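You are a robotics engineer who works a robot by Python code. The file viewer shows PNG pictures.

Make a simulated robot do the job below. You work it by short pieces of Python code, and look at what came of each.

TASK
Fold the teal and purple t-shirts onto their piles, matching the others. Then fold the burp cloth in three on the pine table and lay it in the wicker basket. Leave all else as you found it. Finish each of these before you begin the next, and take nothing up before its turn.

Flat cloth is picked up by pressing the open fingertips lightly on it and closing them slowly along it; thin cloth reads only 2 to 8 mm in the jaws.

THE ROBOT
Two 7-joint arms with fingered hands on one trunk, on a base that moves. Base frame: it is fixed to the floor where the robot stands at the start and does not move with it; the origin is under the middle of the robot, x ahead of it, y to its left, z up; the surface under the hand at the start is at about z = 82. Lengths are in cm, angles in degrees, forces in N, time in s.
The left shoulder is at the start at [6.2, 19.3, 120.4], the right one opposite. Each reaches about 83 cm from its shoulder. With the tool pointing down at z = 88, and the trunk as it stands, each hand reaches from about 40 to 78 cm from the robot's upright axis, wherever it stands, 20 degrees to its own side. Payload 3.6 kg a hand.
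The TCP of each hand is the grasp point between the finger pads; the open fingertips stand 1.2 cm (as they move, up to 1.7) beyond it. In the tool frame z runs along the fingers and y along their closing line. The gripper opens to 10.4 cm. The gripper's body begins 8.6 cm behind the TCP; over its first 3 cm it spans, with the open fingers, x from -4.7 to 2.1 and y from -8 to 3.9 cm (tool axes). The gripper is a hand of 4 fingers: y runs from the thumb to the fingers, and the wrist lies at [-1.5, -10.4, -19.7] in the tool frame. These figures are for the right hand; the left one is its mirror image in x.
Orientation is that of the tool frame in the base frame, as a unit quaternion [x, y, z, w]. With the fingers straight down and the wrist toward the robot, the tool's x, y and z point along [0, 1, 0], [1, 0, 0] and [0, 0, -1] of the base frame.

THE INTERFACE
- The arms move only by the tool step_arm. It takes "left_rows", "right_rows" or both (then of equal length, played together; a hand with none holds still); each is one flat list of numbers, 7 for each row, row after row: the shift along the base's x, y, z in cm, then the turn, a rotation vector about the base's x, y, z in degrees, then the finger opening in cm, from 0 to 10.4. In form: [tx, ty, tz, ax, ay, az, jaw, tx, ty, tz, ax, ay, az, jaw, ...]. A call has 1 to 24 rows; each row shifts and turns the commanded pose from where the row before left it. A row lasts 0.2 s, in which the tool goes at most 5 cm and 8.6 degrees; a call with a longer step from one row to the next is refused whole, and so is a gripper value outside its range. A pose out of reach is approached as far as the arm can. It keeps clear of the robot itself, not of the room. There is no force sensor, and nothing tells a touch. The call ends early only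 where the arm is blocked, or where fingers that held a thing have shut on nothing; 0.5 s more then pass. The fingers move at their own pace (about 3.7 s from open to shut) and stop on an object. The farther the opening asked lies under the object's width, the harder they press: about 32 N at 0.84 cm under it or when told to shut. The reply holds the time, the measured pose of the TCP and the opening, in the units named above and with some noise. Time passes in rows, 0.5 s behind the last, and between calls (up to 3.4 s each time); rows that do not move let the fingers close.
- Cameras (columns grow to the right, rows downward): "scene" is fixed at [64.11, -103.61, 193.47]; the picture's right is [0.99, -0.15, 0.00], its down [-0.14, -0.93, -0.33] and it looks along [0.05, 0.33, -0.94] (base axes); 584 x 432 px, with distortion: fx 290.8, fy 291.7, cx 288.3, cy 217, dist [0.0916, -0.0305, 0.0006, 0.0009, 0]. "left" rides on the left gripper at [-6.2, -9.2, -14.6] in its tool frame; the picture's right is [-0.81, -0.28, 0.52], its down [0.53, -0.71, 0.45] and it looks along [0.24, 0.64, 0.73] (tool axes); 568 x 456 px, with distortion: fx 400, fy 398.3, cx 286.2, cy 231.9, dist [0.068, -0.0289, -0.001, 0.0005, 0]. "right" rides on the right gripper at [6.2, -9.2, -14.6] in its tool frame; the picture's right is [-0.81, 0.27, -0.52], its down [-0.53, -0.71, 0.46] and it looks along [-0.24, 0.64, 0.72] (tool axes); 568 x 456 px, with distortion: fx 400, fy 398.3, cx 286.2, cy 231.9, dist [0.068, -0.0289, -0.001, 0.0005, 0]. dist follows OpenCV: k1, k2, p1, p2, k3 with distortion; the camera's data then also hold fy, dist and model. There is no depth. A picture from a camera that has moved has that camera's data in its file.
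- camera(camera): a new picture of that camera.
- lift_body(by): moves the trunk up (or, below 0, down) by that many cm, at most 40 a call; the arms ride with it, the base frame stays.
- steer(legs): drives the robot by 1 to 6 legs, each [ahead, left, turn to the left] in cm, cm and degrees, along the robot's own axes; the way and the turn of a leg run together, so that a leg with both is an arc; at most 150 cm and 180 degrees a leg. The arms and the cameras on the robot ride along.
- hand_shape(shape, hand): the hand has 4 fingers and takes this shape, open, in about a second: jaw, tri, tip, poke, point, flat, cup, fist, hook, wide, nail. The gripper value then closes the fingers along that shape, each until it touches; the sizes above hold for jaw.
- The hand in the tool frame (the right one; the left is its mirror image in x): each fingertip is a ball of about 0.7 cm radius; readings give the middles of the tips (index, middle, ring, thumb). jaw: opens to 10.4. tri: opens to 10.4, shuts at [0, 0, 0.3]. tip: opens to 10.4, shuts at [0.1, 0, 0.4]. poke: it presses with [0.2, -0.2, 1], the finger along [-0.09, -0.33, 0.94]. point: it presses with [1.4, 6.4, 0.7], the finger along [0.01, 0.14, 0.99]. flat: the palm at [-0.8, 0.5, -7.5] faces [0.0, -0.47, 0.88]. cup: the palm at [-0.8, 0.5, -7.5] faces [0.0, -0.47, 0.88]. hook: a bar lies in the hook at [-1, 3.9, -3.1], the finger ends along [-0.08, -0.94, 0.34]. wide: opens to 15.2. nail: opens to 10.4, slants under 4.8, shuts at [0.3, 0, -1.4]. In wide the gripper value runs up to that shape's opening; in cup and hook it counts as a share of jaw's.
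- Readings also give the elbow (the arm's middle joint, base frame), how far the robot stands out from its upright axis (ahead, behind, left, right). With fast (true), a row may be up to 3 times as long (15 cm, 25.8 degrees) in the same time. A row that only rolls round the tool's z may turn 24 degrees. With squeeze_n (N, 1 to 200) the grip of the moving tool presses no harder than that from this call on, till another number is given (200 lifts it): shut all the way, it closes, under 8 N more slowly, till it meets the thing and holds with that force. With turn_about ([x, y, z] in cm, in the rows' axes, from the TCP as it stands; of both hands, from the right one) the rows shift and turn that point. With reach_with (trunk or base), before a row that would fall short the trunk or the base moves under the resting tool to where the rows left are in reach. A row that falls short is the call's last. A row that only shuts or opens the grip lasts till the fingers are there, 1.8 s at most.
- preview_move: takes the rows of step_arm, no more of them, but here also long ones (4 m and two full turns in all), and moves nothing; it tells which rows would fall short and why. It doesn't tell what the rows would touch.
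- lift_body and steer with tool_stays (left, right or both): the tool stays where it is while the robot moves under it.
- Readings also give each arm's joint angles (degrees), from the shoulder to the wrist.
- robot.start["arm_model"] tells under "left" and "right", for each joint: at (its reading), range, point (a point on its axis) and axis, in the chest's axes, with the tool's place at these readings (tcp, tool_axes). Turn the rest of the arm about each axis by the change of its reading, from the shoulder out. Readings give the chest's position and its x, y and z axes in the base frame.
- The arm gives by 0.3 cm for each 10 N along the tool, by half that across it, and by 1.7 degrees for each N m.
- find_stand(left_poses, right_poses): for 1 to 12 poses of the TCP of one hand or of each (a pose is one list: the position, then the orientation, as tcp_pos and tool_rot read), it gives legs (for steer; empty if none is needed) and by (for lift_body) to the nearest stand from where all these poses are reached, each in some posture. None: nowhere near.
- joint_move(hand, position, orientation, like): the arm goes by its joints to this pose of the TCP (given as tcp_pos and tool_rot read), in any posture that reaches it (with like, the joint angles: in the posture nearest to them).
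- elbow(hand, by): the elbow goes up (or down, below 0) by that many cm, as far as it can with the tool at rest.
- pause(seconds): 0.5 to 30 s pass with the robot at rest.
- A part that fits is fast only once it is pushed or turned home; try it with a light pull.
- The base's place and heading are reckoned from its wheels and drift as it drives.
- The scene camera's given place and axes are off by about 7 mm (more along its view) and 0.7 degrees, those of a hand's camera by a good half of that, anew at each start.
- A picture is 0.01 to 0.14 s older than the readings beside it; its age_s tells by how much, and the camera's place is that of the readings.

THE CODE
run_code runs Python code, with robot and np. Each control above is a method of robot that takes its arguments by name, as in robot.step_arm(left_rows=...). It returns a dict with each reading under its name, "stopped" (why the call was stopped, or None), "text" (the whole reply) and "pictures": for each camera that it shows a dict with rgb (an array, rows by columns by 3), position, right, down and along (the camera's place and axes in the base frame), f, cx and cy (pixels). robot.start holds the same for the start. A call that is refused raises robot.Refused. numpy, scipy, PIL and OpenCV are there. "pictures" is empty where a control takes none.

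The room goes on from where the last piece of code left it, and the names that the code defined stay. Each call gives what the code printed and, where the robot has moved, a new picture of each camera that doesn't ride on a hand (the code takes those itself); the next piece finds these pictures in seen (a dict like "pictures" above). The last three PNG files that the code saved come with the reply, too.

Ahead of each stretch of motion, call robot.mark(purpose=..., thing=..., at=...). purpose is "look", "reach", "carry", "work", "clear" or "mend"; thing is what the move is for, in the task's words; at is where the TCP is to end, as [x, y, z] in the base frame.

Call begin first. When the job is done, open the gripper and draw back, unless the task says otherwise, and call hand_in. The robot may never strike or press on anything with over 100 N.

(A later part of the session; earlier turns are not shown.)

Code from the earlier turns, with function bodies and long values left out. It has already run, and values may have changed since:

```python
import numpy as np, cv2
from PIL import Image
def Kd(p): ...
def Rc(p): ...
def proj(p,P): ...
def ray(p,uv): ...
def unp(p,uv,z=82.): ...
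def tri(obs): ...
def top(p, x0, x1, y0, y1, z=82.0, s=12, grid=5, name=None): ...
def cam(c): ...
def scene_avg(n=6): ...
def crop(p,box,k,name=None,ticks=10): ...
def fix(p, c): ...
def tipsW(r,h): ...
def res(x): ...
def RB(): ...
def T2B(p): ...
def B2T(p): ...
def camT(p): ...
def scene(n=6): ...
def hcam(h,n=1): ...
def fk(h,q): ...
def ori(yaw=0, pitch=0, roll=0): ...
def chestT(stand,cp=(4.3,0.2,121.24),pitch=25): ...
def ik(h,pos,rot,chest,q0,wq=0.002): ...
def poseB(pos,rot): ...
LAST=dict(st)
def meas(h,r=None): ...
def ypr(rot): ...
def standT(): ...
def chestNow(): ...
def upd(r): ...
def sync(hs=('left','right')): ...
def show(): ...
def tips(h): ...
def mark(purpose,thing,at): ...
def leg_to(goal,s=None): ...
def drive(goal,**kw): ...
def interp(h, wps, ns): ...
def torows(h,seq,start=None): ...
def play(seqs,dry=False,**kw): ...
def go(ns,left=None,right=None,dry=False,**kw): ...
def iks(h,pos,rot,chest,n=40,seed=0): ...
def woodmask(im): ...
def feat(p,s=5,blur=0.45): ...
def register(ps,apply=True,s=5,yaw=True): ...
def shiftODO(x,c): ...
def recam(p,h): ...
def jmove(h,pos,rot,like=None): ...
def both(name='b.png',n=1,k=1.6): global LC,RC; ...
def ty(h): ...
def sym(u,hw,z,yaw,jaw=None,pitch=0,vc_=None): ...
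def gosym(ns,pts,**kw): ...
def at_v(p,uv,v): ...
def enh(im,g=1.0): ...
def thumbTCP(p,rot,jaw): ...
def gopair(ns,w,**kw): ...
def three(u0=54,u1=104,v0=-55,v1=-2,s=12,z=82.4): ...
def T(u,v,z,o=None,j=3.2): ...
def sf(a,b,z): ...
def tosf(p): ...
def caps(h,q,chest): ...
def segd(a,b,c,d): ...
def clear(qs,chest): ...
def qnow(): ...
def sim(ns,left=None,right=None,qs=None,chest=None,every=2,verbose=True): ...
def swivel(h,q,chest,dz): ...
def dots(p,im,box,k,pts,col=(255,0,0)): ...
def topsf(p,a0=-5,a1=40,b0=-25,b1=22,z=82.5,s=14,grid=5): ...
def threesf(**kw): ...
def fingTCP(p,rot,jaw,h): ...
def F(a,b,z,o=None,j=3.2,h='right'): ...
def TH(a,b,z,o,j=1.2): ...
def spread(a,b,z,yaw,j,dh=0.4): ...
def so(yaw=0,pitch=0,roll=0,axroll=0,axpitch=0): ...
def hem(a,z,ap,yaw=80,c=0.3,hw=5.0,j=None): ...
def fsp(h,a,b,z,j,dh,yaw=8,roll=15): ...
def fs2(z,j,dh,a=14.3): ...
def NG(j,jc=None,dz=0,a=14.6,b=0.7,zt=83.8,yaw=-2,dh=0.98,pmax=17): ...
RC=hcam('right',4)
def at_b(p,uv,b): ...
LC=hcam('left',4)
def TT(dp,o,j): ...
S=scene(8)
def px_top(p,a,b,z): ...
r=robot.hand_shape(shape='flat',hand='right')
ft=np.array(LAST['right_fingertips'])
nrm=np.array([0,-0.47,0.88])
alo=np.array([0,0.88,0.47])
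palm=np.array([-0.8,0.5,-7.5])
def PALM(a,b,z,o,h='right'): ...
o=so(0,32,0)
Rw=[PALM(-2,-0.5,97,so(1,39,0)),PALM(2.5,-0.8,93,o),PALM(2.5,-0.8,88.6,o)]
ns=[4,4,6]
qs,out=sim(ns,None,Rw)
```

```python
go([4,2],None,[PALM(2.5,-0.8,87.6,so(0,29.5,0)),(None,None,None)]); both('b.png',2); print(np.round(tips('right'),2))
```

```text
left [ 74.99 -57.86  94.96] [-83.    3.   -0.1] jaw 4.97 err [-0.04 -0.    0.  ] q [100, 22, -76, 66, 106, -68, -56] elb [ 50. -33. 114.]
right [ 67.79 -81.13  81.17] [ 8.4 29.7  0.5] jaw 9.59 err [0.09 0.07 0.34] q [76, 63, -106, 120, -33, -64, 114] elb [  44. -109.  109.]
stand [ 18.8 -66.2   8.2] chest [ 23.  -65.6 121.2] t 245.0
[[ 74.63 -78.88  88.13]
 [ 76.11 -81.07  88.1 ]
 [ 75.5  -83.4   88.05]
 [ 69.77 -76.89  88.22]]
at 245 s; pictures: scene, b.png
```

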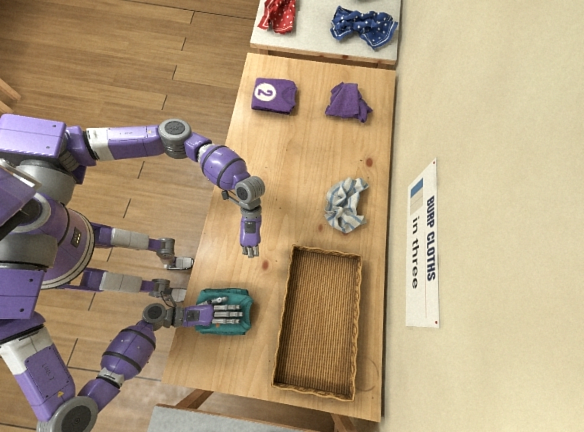

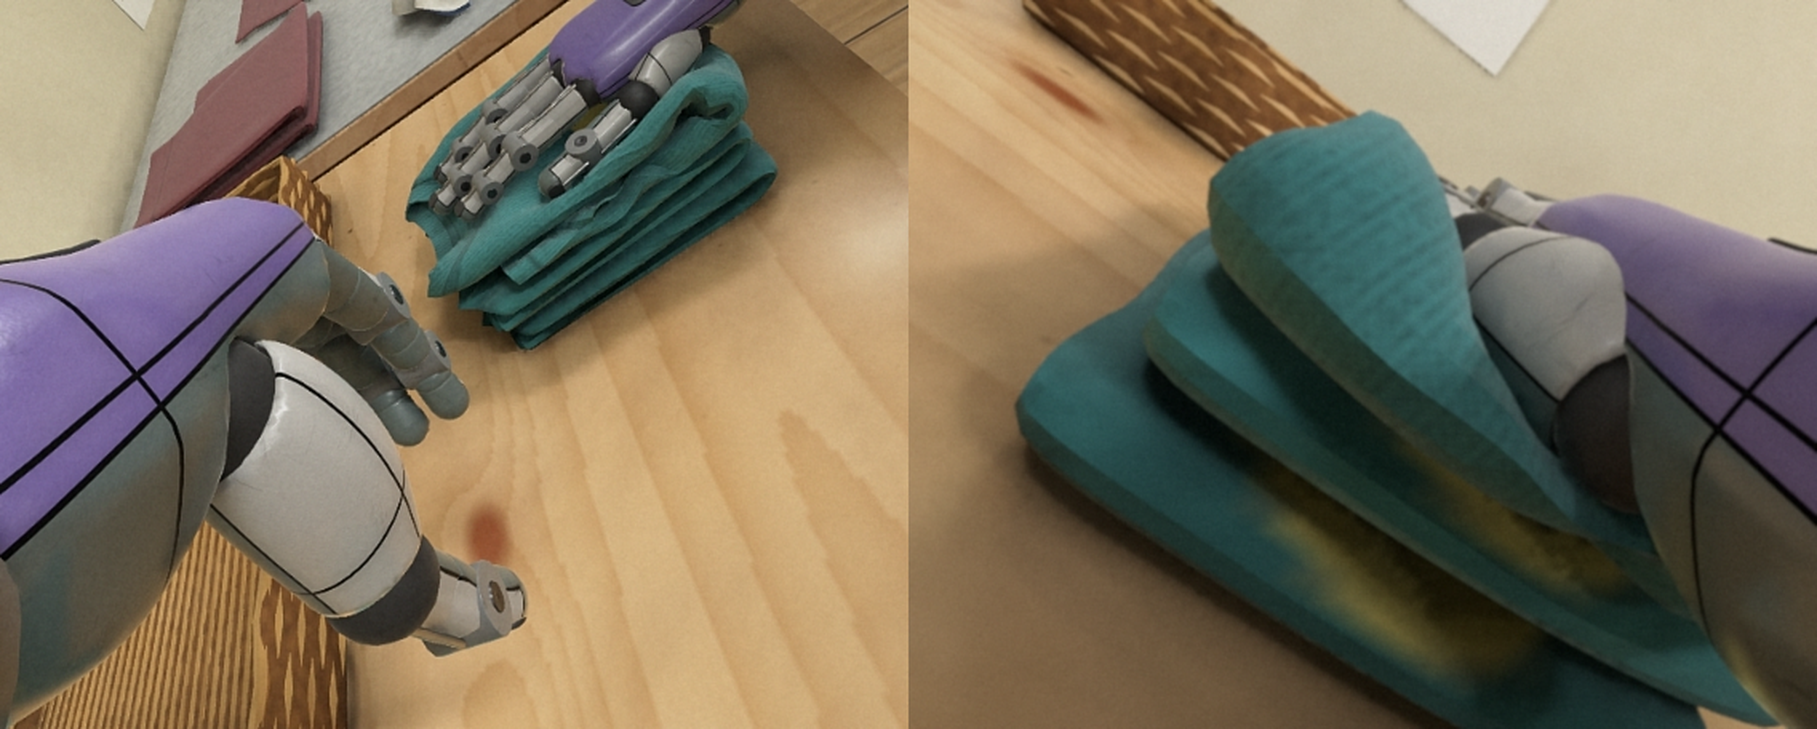

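```python
Rw=[PALM(2.5,-0.8,92,so(0,29.5,0)),PALM(-1,4,103,so(8,20,0))]
ns=[3,6]
qs,out=sim(ns,None,Rw)
mark('clear','teal t-shirt',Rw[-1][0])
if max(o_[4] for o_ in out)<0.3 and min(o_[1] for o_ in out)>1:
    go(ns,None,Rw); both('b.png',3); S=scene(8)
    Image.fromarray(np.hstack([topsf(p,a0=-6,a1=24,b0=-12,b1=12,z=88,s=22,grid=2) for p in(S,LC,RC)])).save('a.png')
```

```text
0:20.0 fing-fing e0.0 low86palm | 2:19.3 fing-fing e0.0 low89palm | 4:18.2 fing-fing e0.0 low92palm | 6:16.8 fing-fing e0.0 low96palm | 8:14.8 fing-fing e2.4 low99palm
{'left': [100, 22, -76, 66, 106, -68, -56], 'right': [127, 68, -130, 144, 8, -60, 97]}
at 245 s; pictures: none, as the robot has not moved
```

```python
Rw=[PALM(2.5,-0.8,92,so(0,29.5,0)),PALM(2,8,101,so(5,15,0))]
ns=[3,6]
qs,out=sim(ns,None,Rw)
mark('clear','teal t-shirt',Rw[-1][0])
if max(o_[4] for o_ in out)<0.3 and min(o_[1] for o_ in out)>1:
    go(ns,None,Rw); both('b.png',3); S=scene(8)
    Image.fromarray(np.hstack([topsf(p,a0=-6,a1=24,b0=-12,b1=12,z=88,s=22,grid=2) for p in(S,LC,RC)])).save('a.png')
```

```text
0:20.0 fing-fing e0.0 low86palm | 2:19.3 fing-fing e0.0 low89palm | 4:17.6 fing-fing e0.0 low92palm | 6:14.7 fing-fing e0.0 low95palm | 8:11.6 fing-fing e0.0 low98palm
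{'left': [100, 22, -76, 66, 106, -68, -56], 'right': [98, 58, -98, 142, 14, -79, 89]}
left [ 75.04 -57.87  95.01] [-83.    3.   -0.1] jaw 4.97 err [ 0.   -0.01  0.05] q [101, 22, -76, 66, 106, -68, -55] elb [ 50. -33. 114.]
right [ 64.01 -72.73  93.58] [13.4 15.3 -0.2] jaw 9.59 err [-0.02 -0.01 -0.05] q [97, 58, -98, 142, 13, -80, 90] elb [  49. -106.  114.]
stand [ 18.8 -66.2   8.2] chest [ 23.  -65.6 121.2] t 247.3
at 247 s; pictures: scene, b.png, a.png
```

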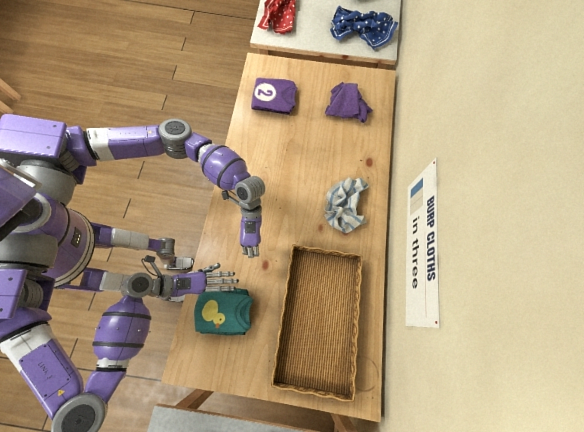

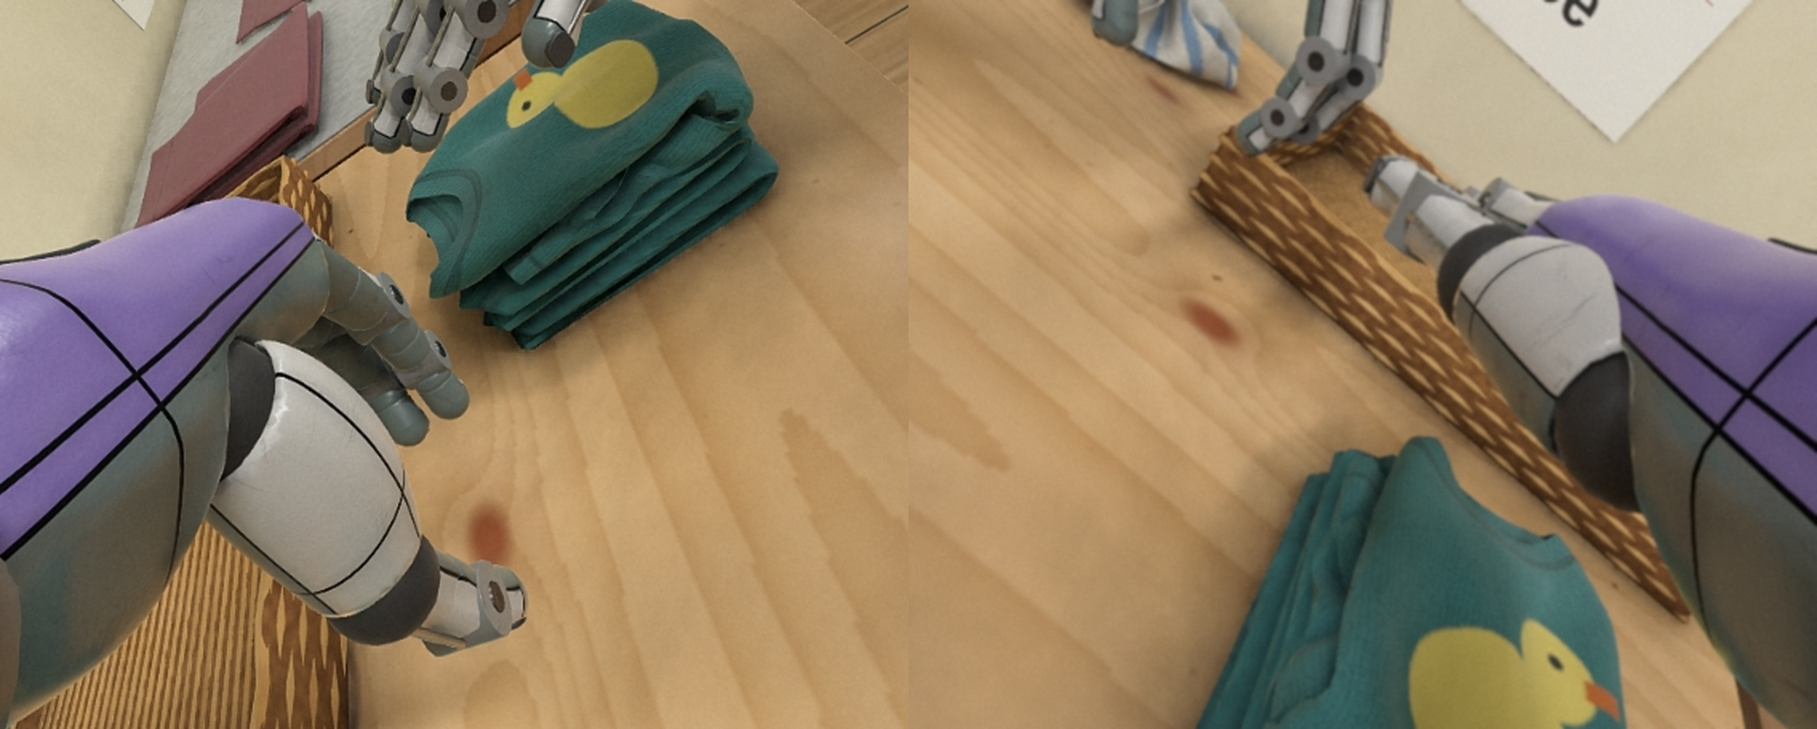

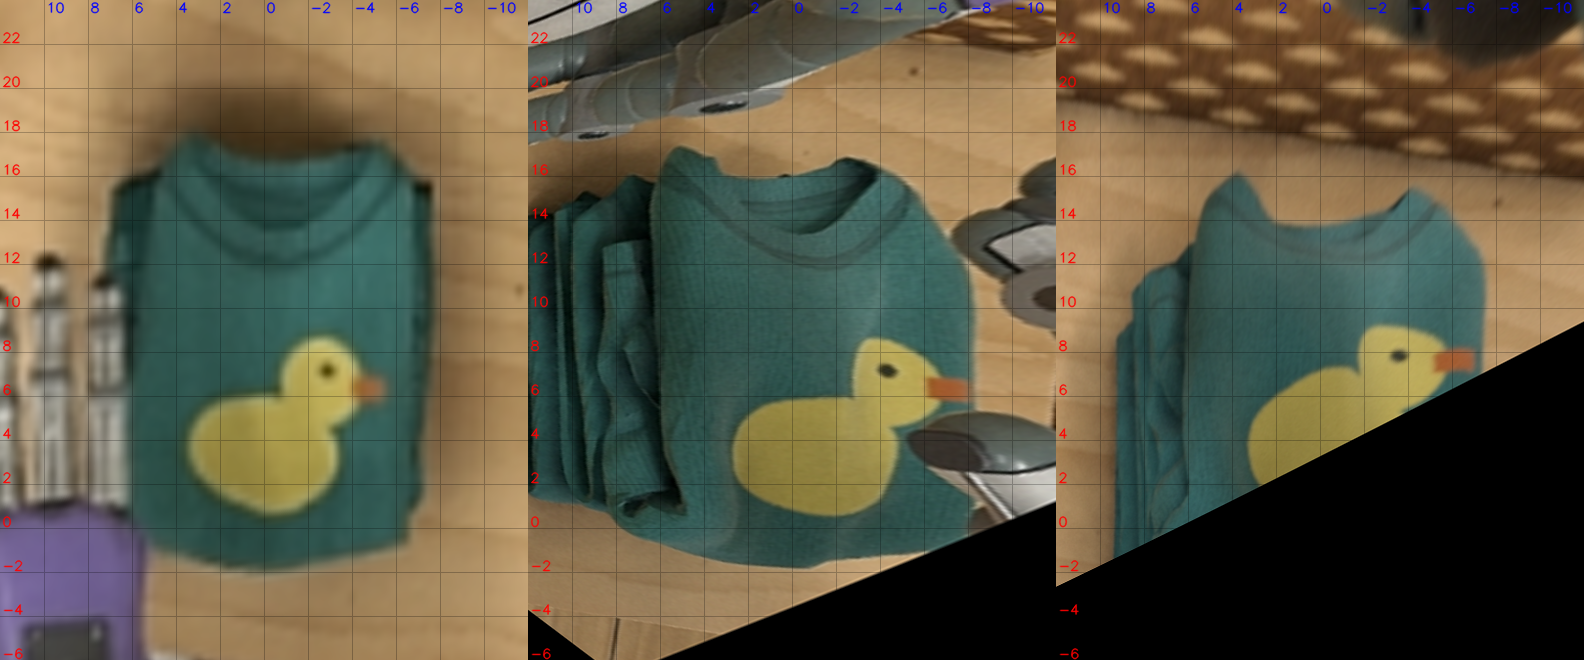

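```python
mark('reach','purple t-shirt',(100,18,88))
r=robot.hand_shape(shape='jaw',hand='right'); upd(r); sync()
drive((30,10,3))
both('b.png',2); S=scene(6)
x=register([LC,RC],apply=False)
Image.fromarray(np.hstack([top(p,85,126,-5,40,z=84,s=14) for p in (S,LC,RC)])).save('a.png')
```

```text
left [86.81  9.72 94.98] [-88.3   3.   -0.1] jaw 4.97 err [0. 0. 0.] q [101, 22, -76, 66, 106, -68, -55] elb [ 64.  37. 114.]
right [74.48 -4.05 93.55] [ 8.  15.4 -0. ] jaw 9.78 err [0. 0. 0.] q [97, 58, -98, 142, 13, -79, 90] elb [ 57. -36. 114.]
stand [29.7  7.1  3. ] chest [ 34.3   6.9 121.2] t 255.0
reg [-0.2  1.1 -0. ] ncc 0.51 n 26060 c [ 89. -12.]
at 260 s; pictures: scene, b.png, a.png
```

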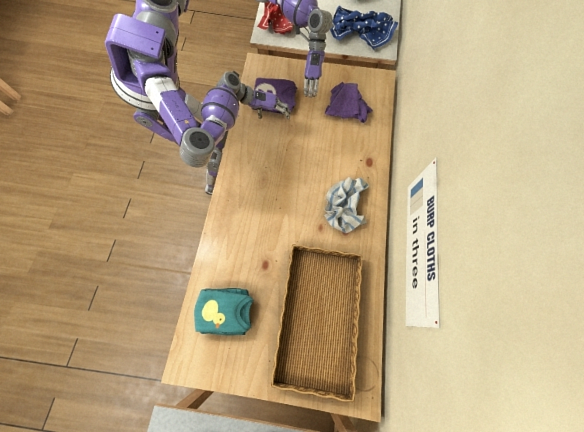

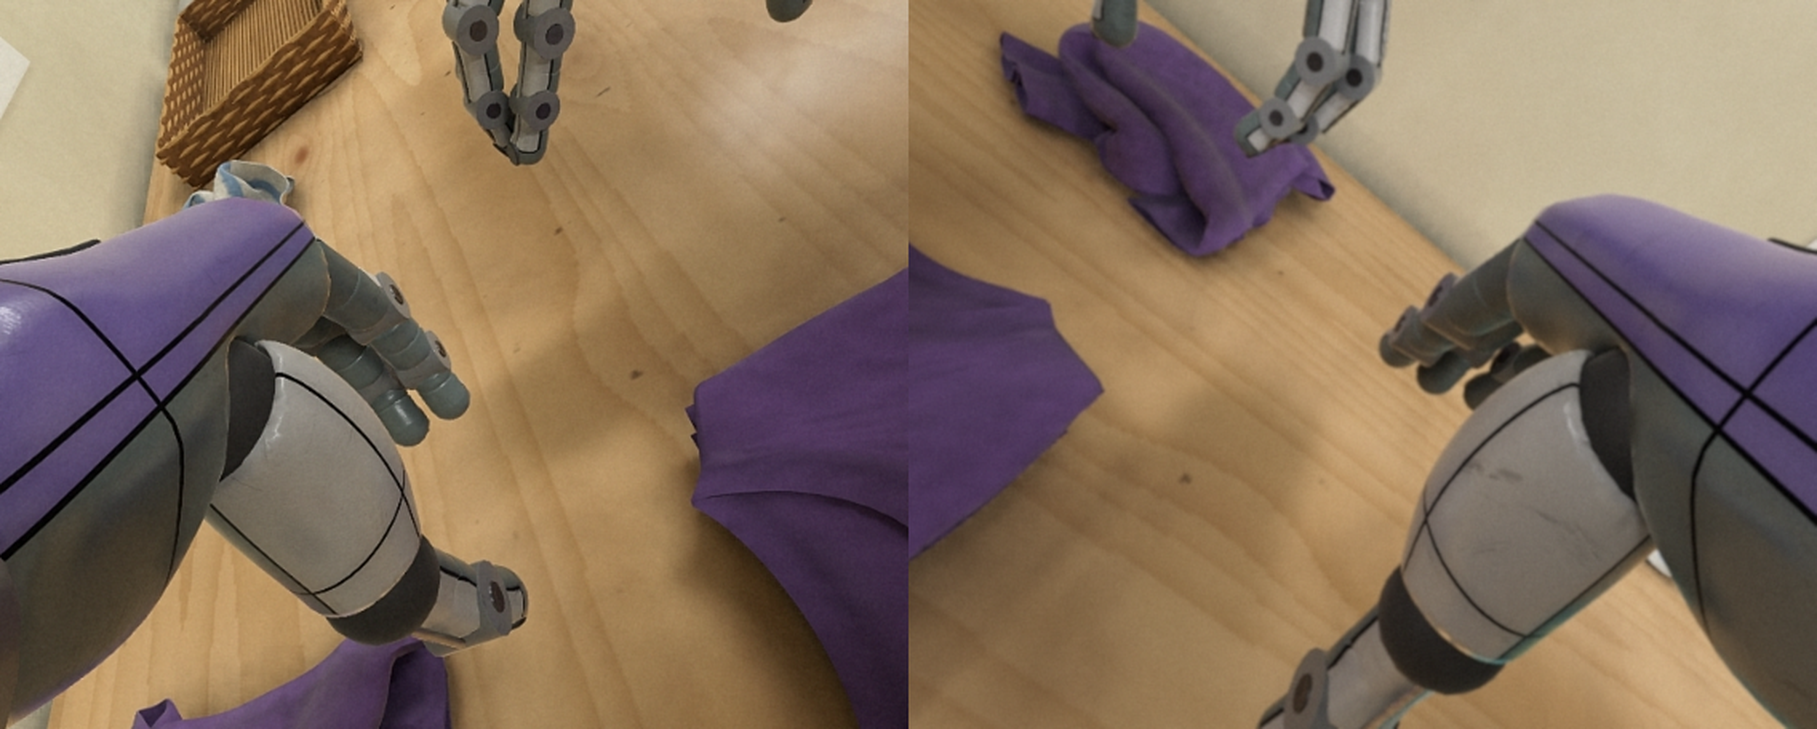

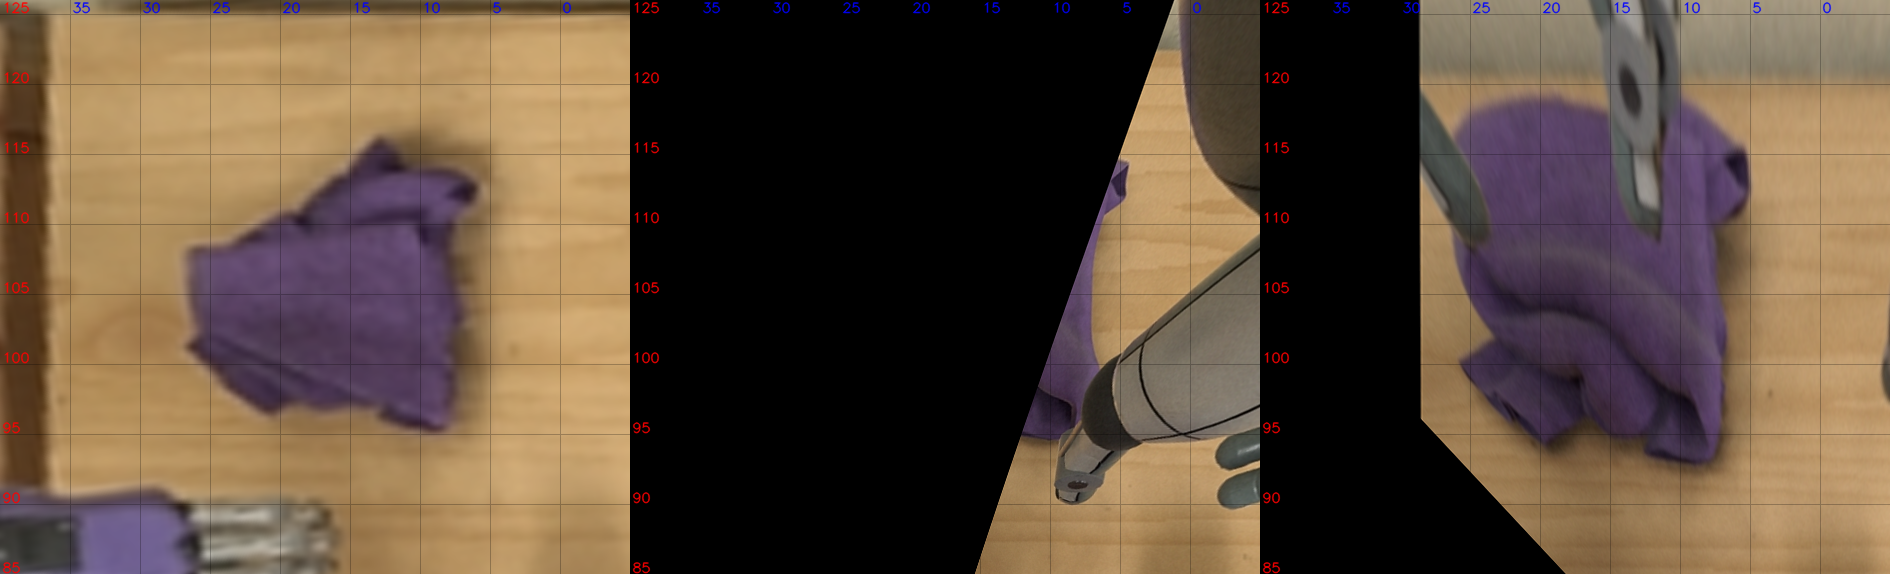

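```python
shiftODO(x[0],x[1]); sync()
Lw=[((91,23,97),ori(-50,3,0),4),((98,33,97),ori(-12,3,0),3.5)]
Rw=[((87,-1,96),ori(5,8,0),6),((99,1,96),ori(8,3,0),3.5)]
ns=[6,6]
qs,out=sim(ns,Lw,Rw)
if max(o_[4] for o_ in out)<0.3 and min(o_[1] for o_ in out)>1:
    go(ns,Lw,Rw); both('b.png',4); S=scene(8)
    Image.fromarray(np.hstack([top(p,90,121,0,32,z=84.5,s=20) for p in (S,LC,RC)])).save('a.png')
```

```text
1:13.3 fing-fing e0.0 low100palm | 3:15.8 fing-fing e0.0 low101palm | 5:18.8 fing-fing e0.0 low101palm | 7:18.9 cam-cam e0.0 low101palm | 9:19.0 cam-cam e0.0 low101palm | 11:19.0 cam-cam e0.0 low101palm
{'left': [106, 39, -81, 67, 72, -51, 16], 'right': [109, 27, -89, 72, 56, -57, 49]}
left [98.04 33.03 96.98] [-12.2   3.   -0.3] jaw 3.46 err [ 0.04  0.03 -0.02] q [106, 39, -81, 67, 73, -51, 16] elb [ 60.  46. 117.]
right [99.02  1.11 96.06] [ 7.9  2.8 -0. ] jaw 3.58 err [0.02 0.11 0.06] q [109, 27, -90, 72, 57, -57, 50] elb [ 66. -21. 117.]
stand [29.5  8.2  3. ] chest [ 34.1   8.1 121.2] t 264.5
at 264 s; pictures: scene, b.png, a.png
```

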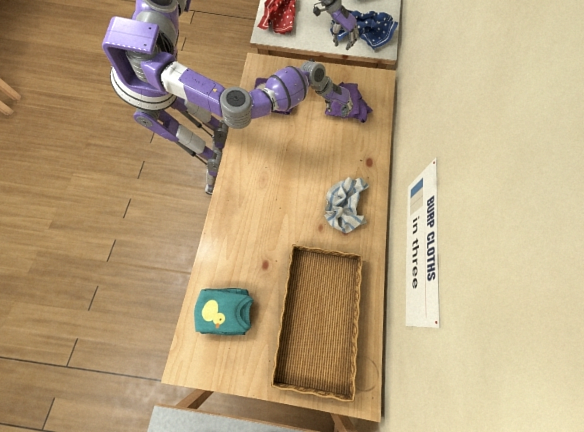

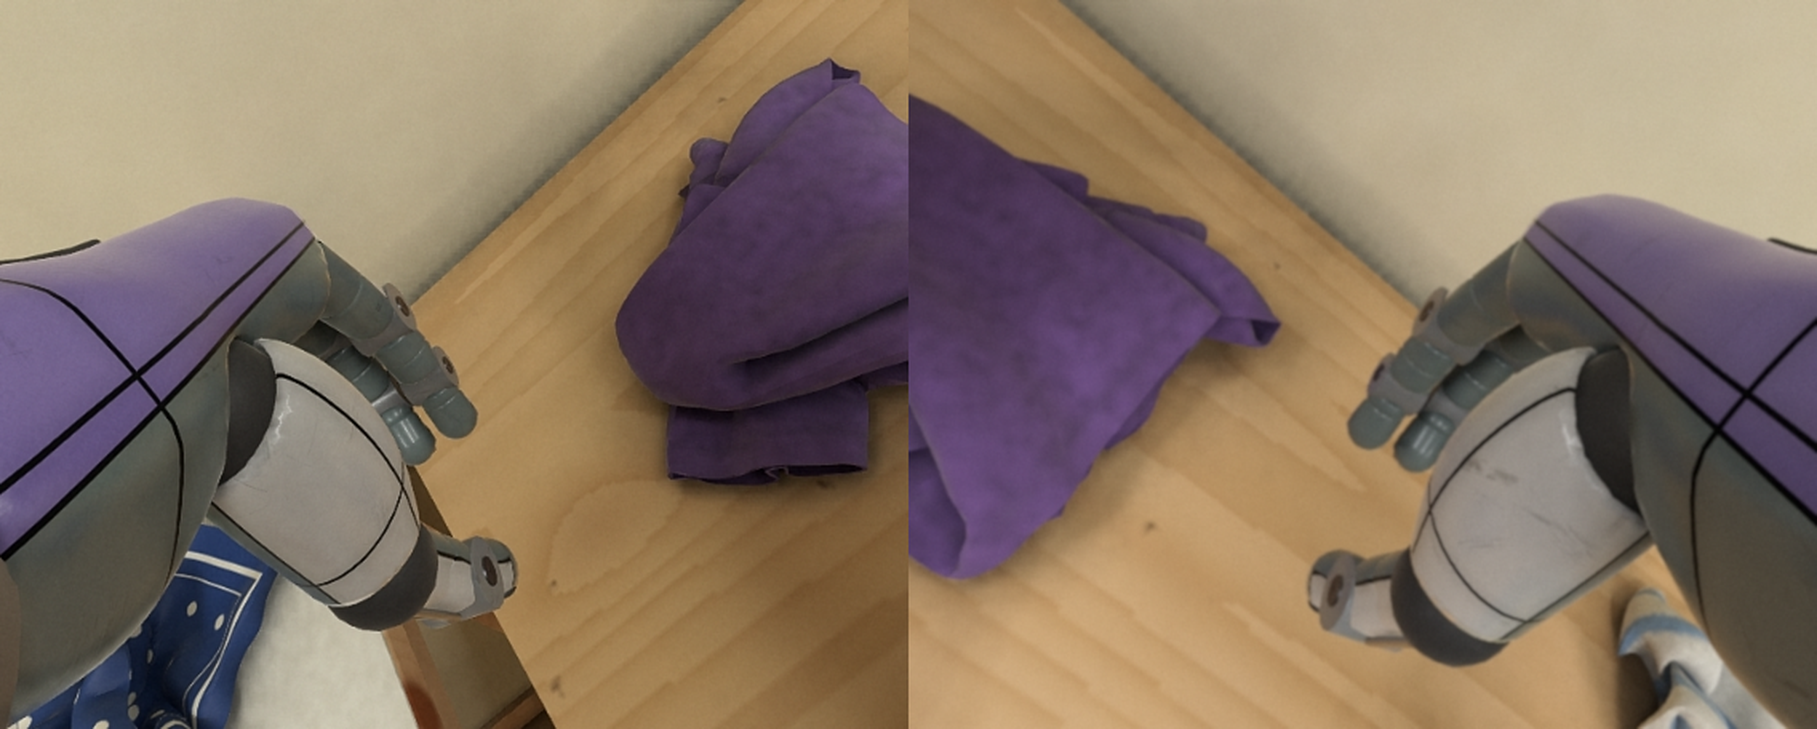

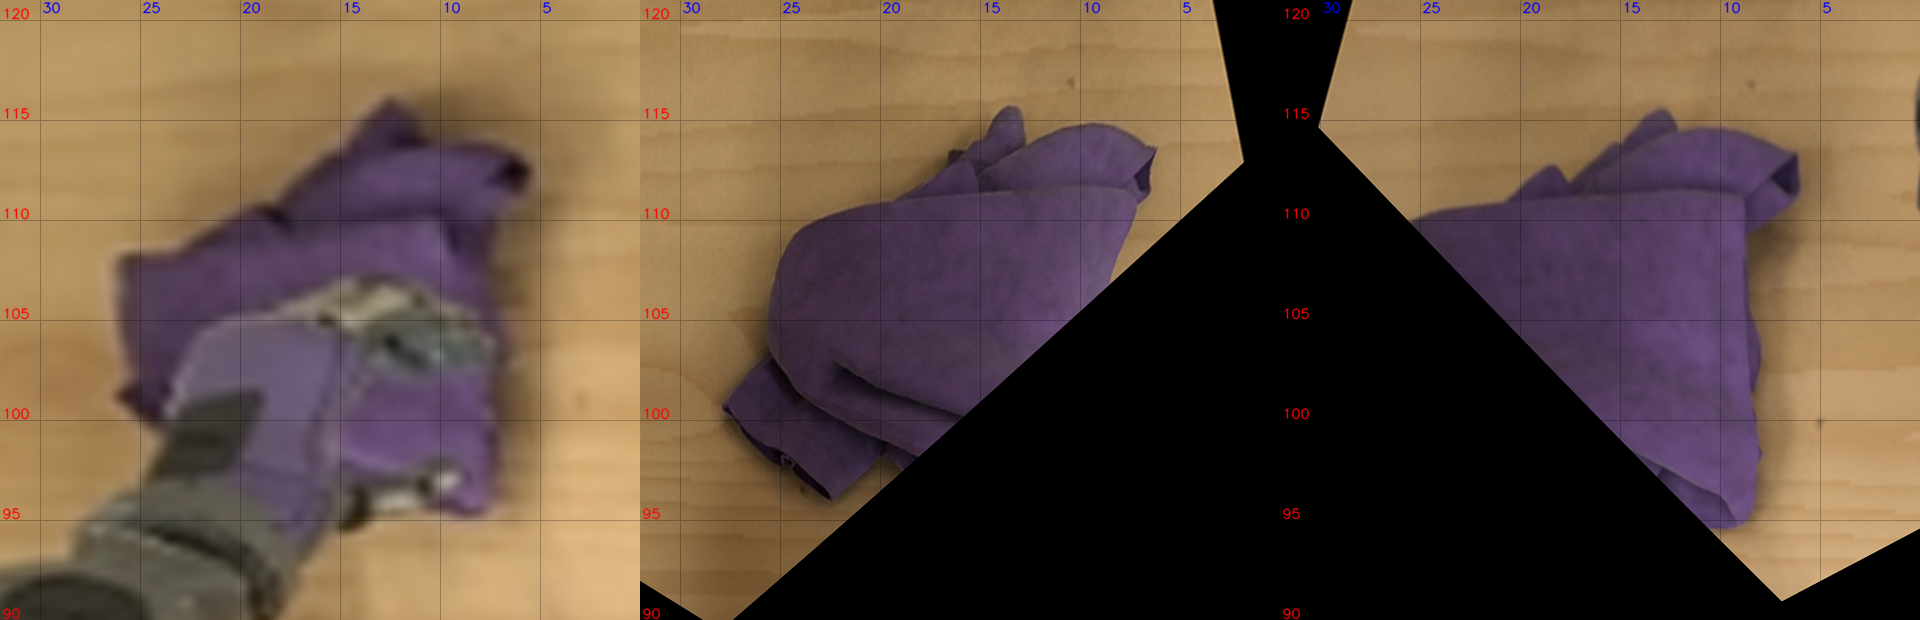

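```python
LC=hcam('left',8); RC=hcam('right',8)
def gam(im,g=0.6,k=1.5):
    f=im.astype('f4')/255; f=f**g; l=cv2.GaussianBlur(f,(0,0),12); return (np.clip(l+(f-l)*k*1.5,0,1)*255).astype('u1')
Image.fromarray(gam(crop(LC,(370,20,568,320),4.5))).save('a.png')
Image.fromarray(gam(crop(RC,(0,50,250,380),4.5))).save('b.png')
```

```text
at 264 s; pictures: a.png, b.png
```

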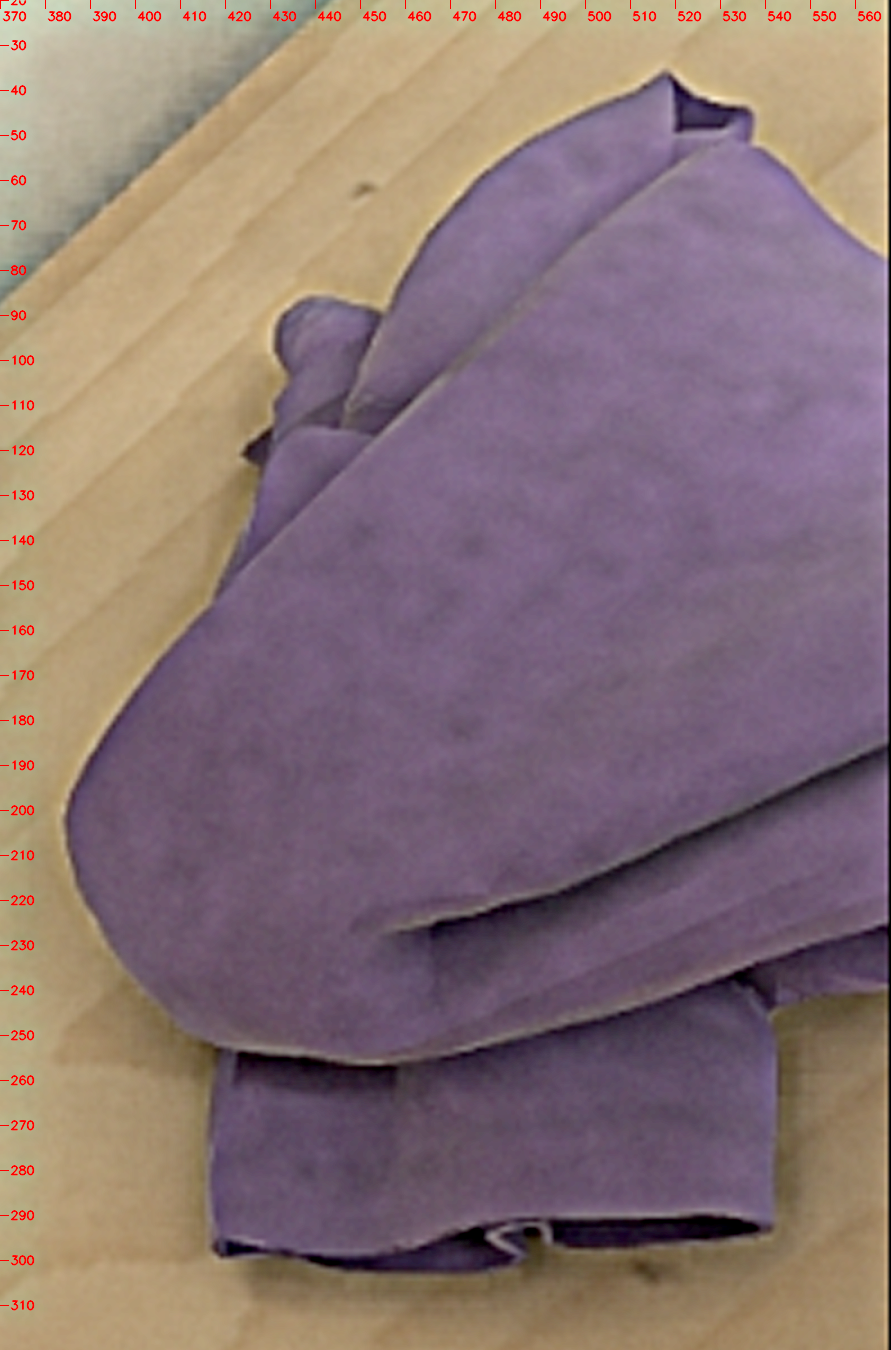

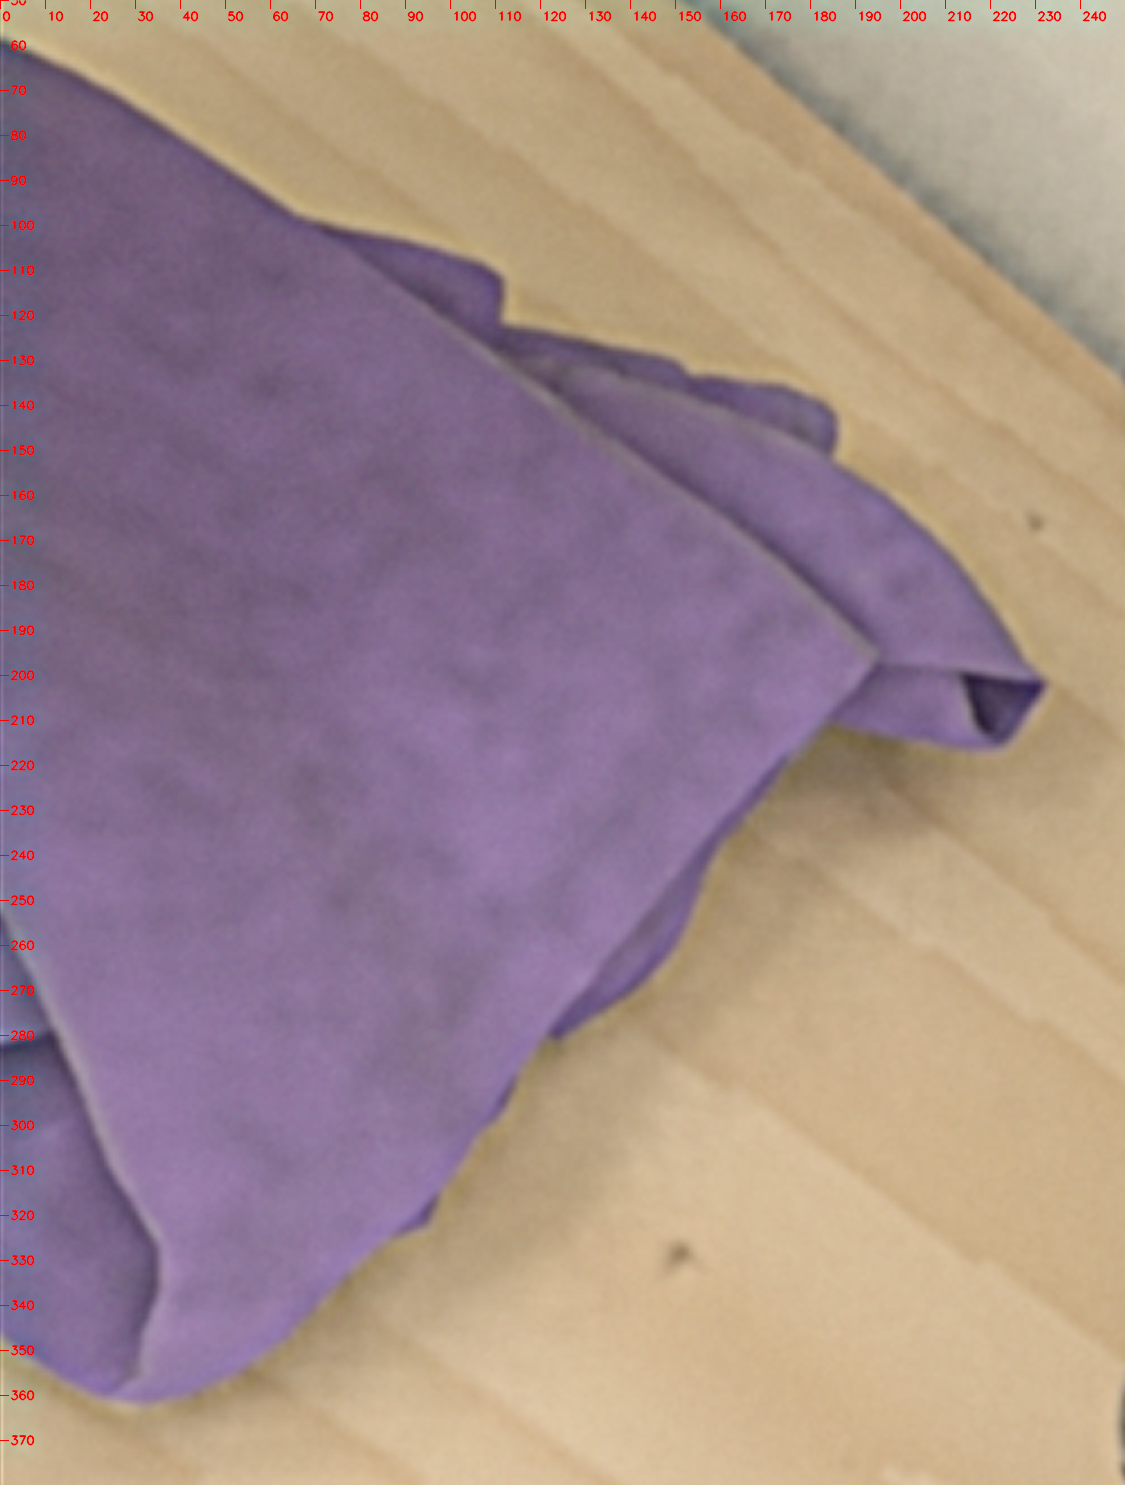

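```python
C1,res=tri([(LC,(536,53)),(RC,(195,196))]); print(C1,res)
print(tri([(LC,(518,36)),(RC,(232,202))]))
for h,yaw,p,ro in [('left',-45,15,15),('left',-70,5,25),('left',-90,0,30),('left',-20,20,0),('right',0,20,0),('right',-20,15,10)]:
    pb=poseB(C1+[-1,1,-1],ori(yaw,p,ro))
    r=robot.find_stand(**{h+'_poses':[pb]}); print(h,yaw,p,ro,r['text'][:300].replace('\n',' | '))
```

```text
[109.37228585   8.63946988  86.26856145] [array([-1.6, -1.6]), array([-1.4,  1.8])]
(array([113.48126237,   6.20546634,  84.45414238]), [array([0.8, 0.8]), array([ 0.6, -0.8])])
left -45 15 15 legs: [[15.0, -7.5, 0.0]] | by: -10.0
left -70 5 25 legs: [[15.0, -7.5, 0.0]] | by: -10.0
left -90 0 30 legs: [[15.0, -7.5, 0.0]] | by: -10.0
left -20 20 0 legs: [[15.0, -7.5, 0.0]] | by: 0.0
right 0 20 0 legs: [[7.5, 0.0, 0.0]] | by: -20.0
right -20 15 10 legs: [[15.0, -7.5, 0.0]] | by: -10.0
at 264 s; pictures: scene
```

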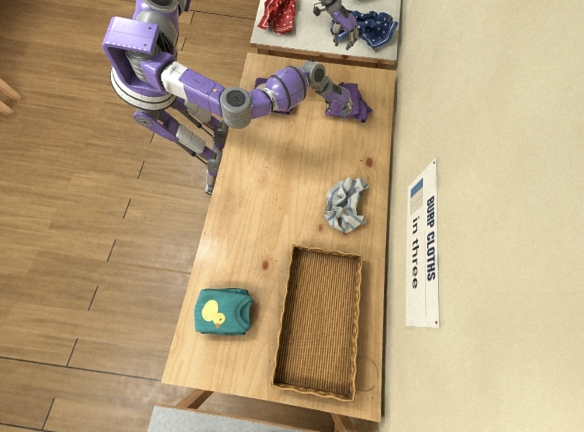

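```python
mark('reach','purple t-shirt',C1)
drive((33.5,6,-15))
both('b.png',2); S=scene(4)
x=register([LC,RC],apply=False)
ch=chestNow(); q0=qnow()['left']
for yaw,p,ro in [(-45,15,15),(-60,0,25),(-70,-10,30),(-80,-20,35),(-90,-30,35),(-60,-15,35)]:
    q,e,el=ik('left',C1+[-1,0.5,-0.5],ori(yaw,p,ro),ch,q0); print(yaw,p,ro,np.round(q),round(e,2),np.round(el))
```

```text
left [106.36   8.47  96.97] [-30.3   3.   -0.2] jaw 3.47 err [0. 0. 0.] q [106, 39, -81, 67, 73, -51, 16] elb [ 74.  33. 117.]
right [ 97.44 -22.25  96.  ] [-10.2   2.9  -0. ] jaw 3.74 err [0. 0. 0.] q [109, 27, -90, 72, 56, -57, 50] elb [ 60. -33. 117.]
stand [ 33.5   5.6 -15. ] chest [ 37.9   4.5 121.2] t 266.2
reg [ 0.02 -0.38  0.22] ncc 0.9 n 14521 c [114. -11.]
-45 15 15 [ 91.  39. -84.  64.  54. -23.  10.] 0.0 [ 72.  33. 110.]
-60 0 25 [ 97.  34. -89.  58.  70. -32. -21.] 0.0 [ 74.  30. 112.]
-70 -10 30 [ 99.  30. -89.  54.  74. -38. -38.] 0.0 [ 74.  28. 113.]
-80 -20 35 [100.  28. -92.  53.  73. -42. -50.] 0.0 [ 75.  27. 113.]
-90 -30 35 [101.  25. -92.  49.  74. -47. -64.] 0.0 [ 75.  25. 113.]
-60 -15 35 [102.  26. -97.  54.  59. -43. -16.] 0.0 [ 75.  26. 114.]
at 266 s; pictures: scene, b.png
```

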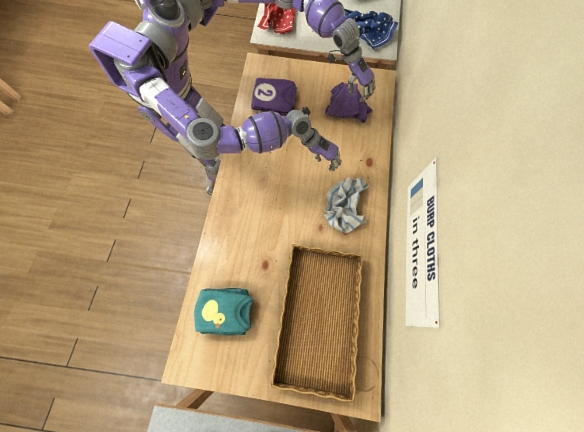

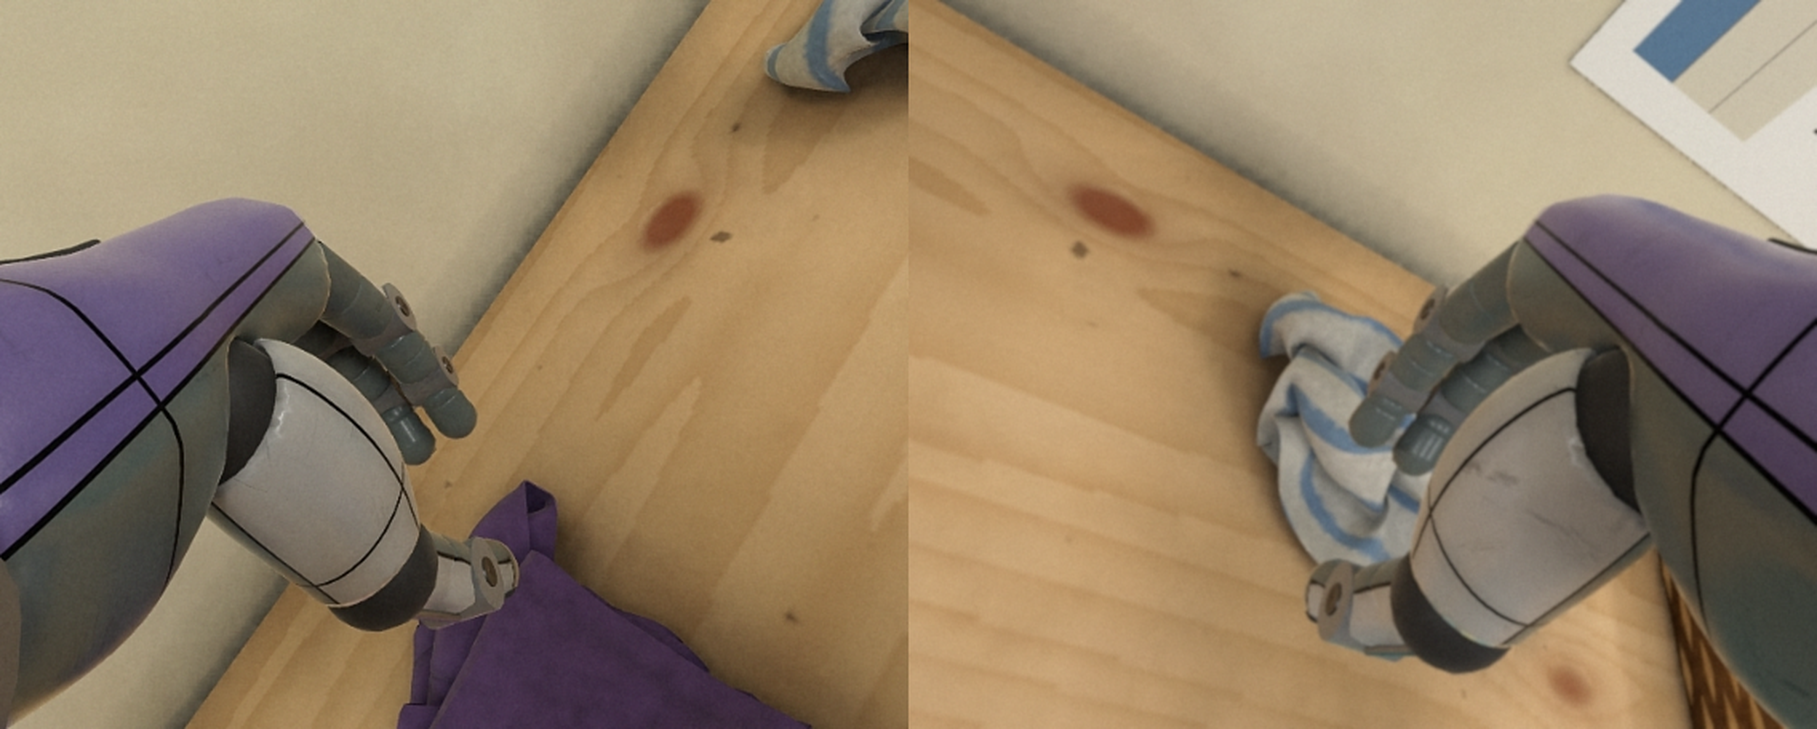

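```python
shiftODO(x[0],x[1]); sync()
oL=ori(-75,-15,28)
Lw=[((108.2,8.6,91),oL,4.0)]
Rw=[((97,-9,91),ori(18,18,0),4)]
ns=[10]
qs,out=sim(ns,Lw,Rw)
if max(o_[4] for o_ in out)<0.3 and min(o_[1] for o_ in out)>1:
    go(ns,Lw,Rw); both('b.png',6); S=scene(6)
```

```text
1:18.4 cam-cam e0.0 low100palm | 3:18.0 cam-cam e0.0 low99palm | 5:16.8 fing-fing e0.0 low98palm | 7:13.5 fing-fing e0.0 low97palm | 9:10.3 fing-fing e0.0 low96palm
{'left': [104, 30, -86, 53, 79, -50, -47], 'right': [99, 25, -92, 81, 38, -34, 49]}
left [108.21   8.7   91.02] [-75.2 -14.9  27.7] jaw 3.93 err [0.01 0.1  0.02] q [103, 30, -84, 53, 78, -51, -48] elb [ 75.  27. 115.]
right [96.95 -9.02 91.06] [18.1 18.1 -0.2] jaw 4.03 err [-0.05 -0.02  0.06] q [99, 25, -91, 81, 38, -34, 48] elb [ 60. -33. 112.]
stand [ 33.5   4.9 -14.8] chest [ 37.9   3.8 121.3] t 268.7
at 269 s; pictures: scene, b.png
```

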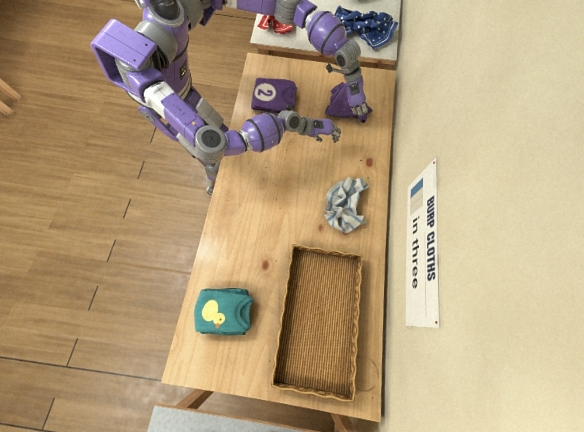

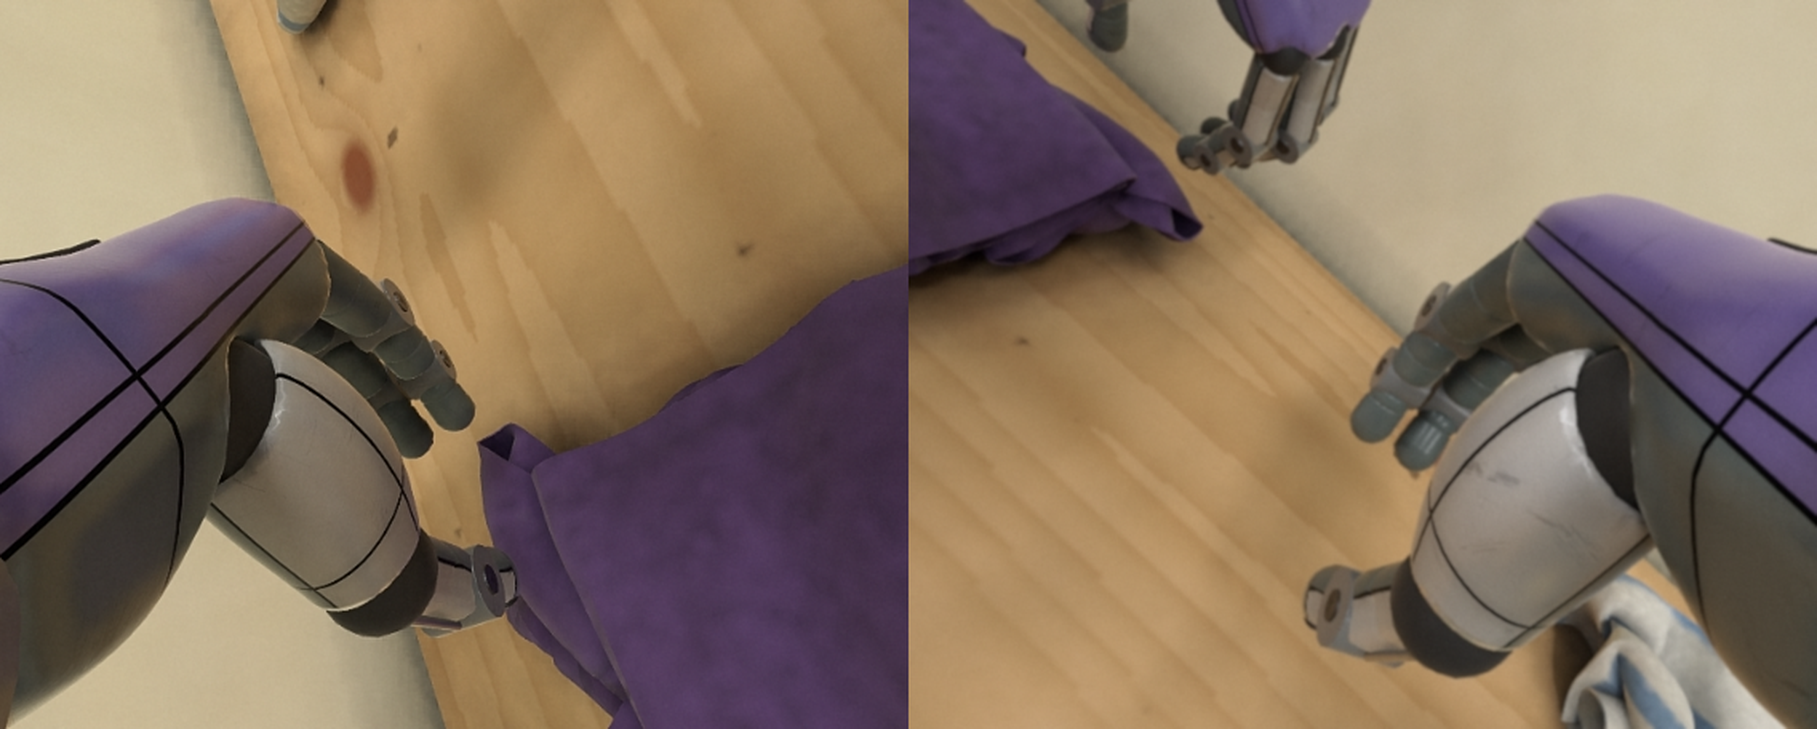

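```python
RC=hcam('right',10); LC=hcam('left',6)
Image.fromarray(gam(crop(RC,(0,60,200,190),8),0.5)).save('a.png')
Image.fromarray(gam(crop(LC,(280,200,480,380),5),0.5)).save('b.png')
```

```text
at 269 s; pictures: a.png, b.png
```

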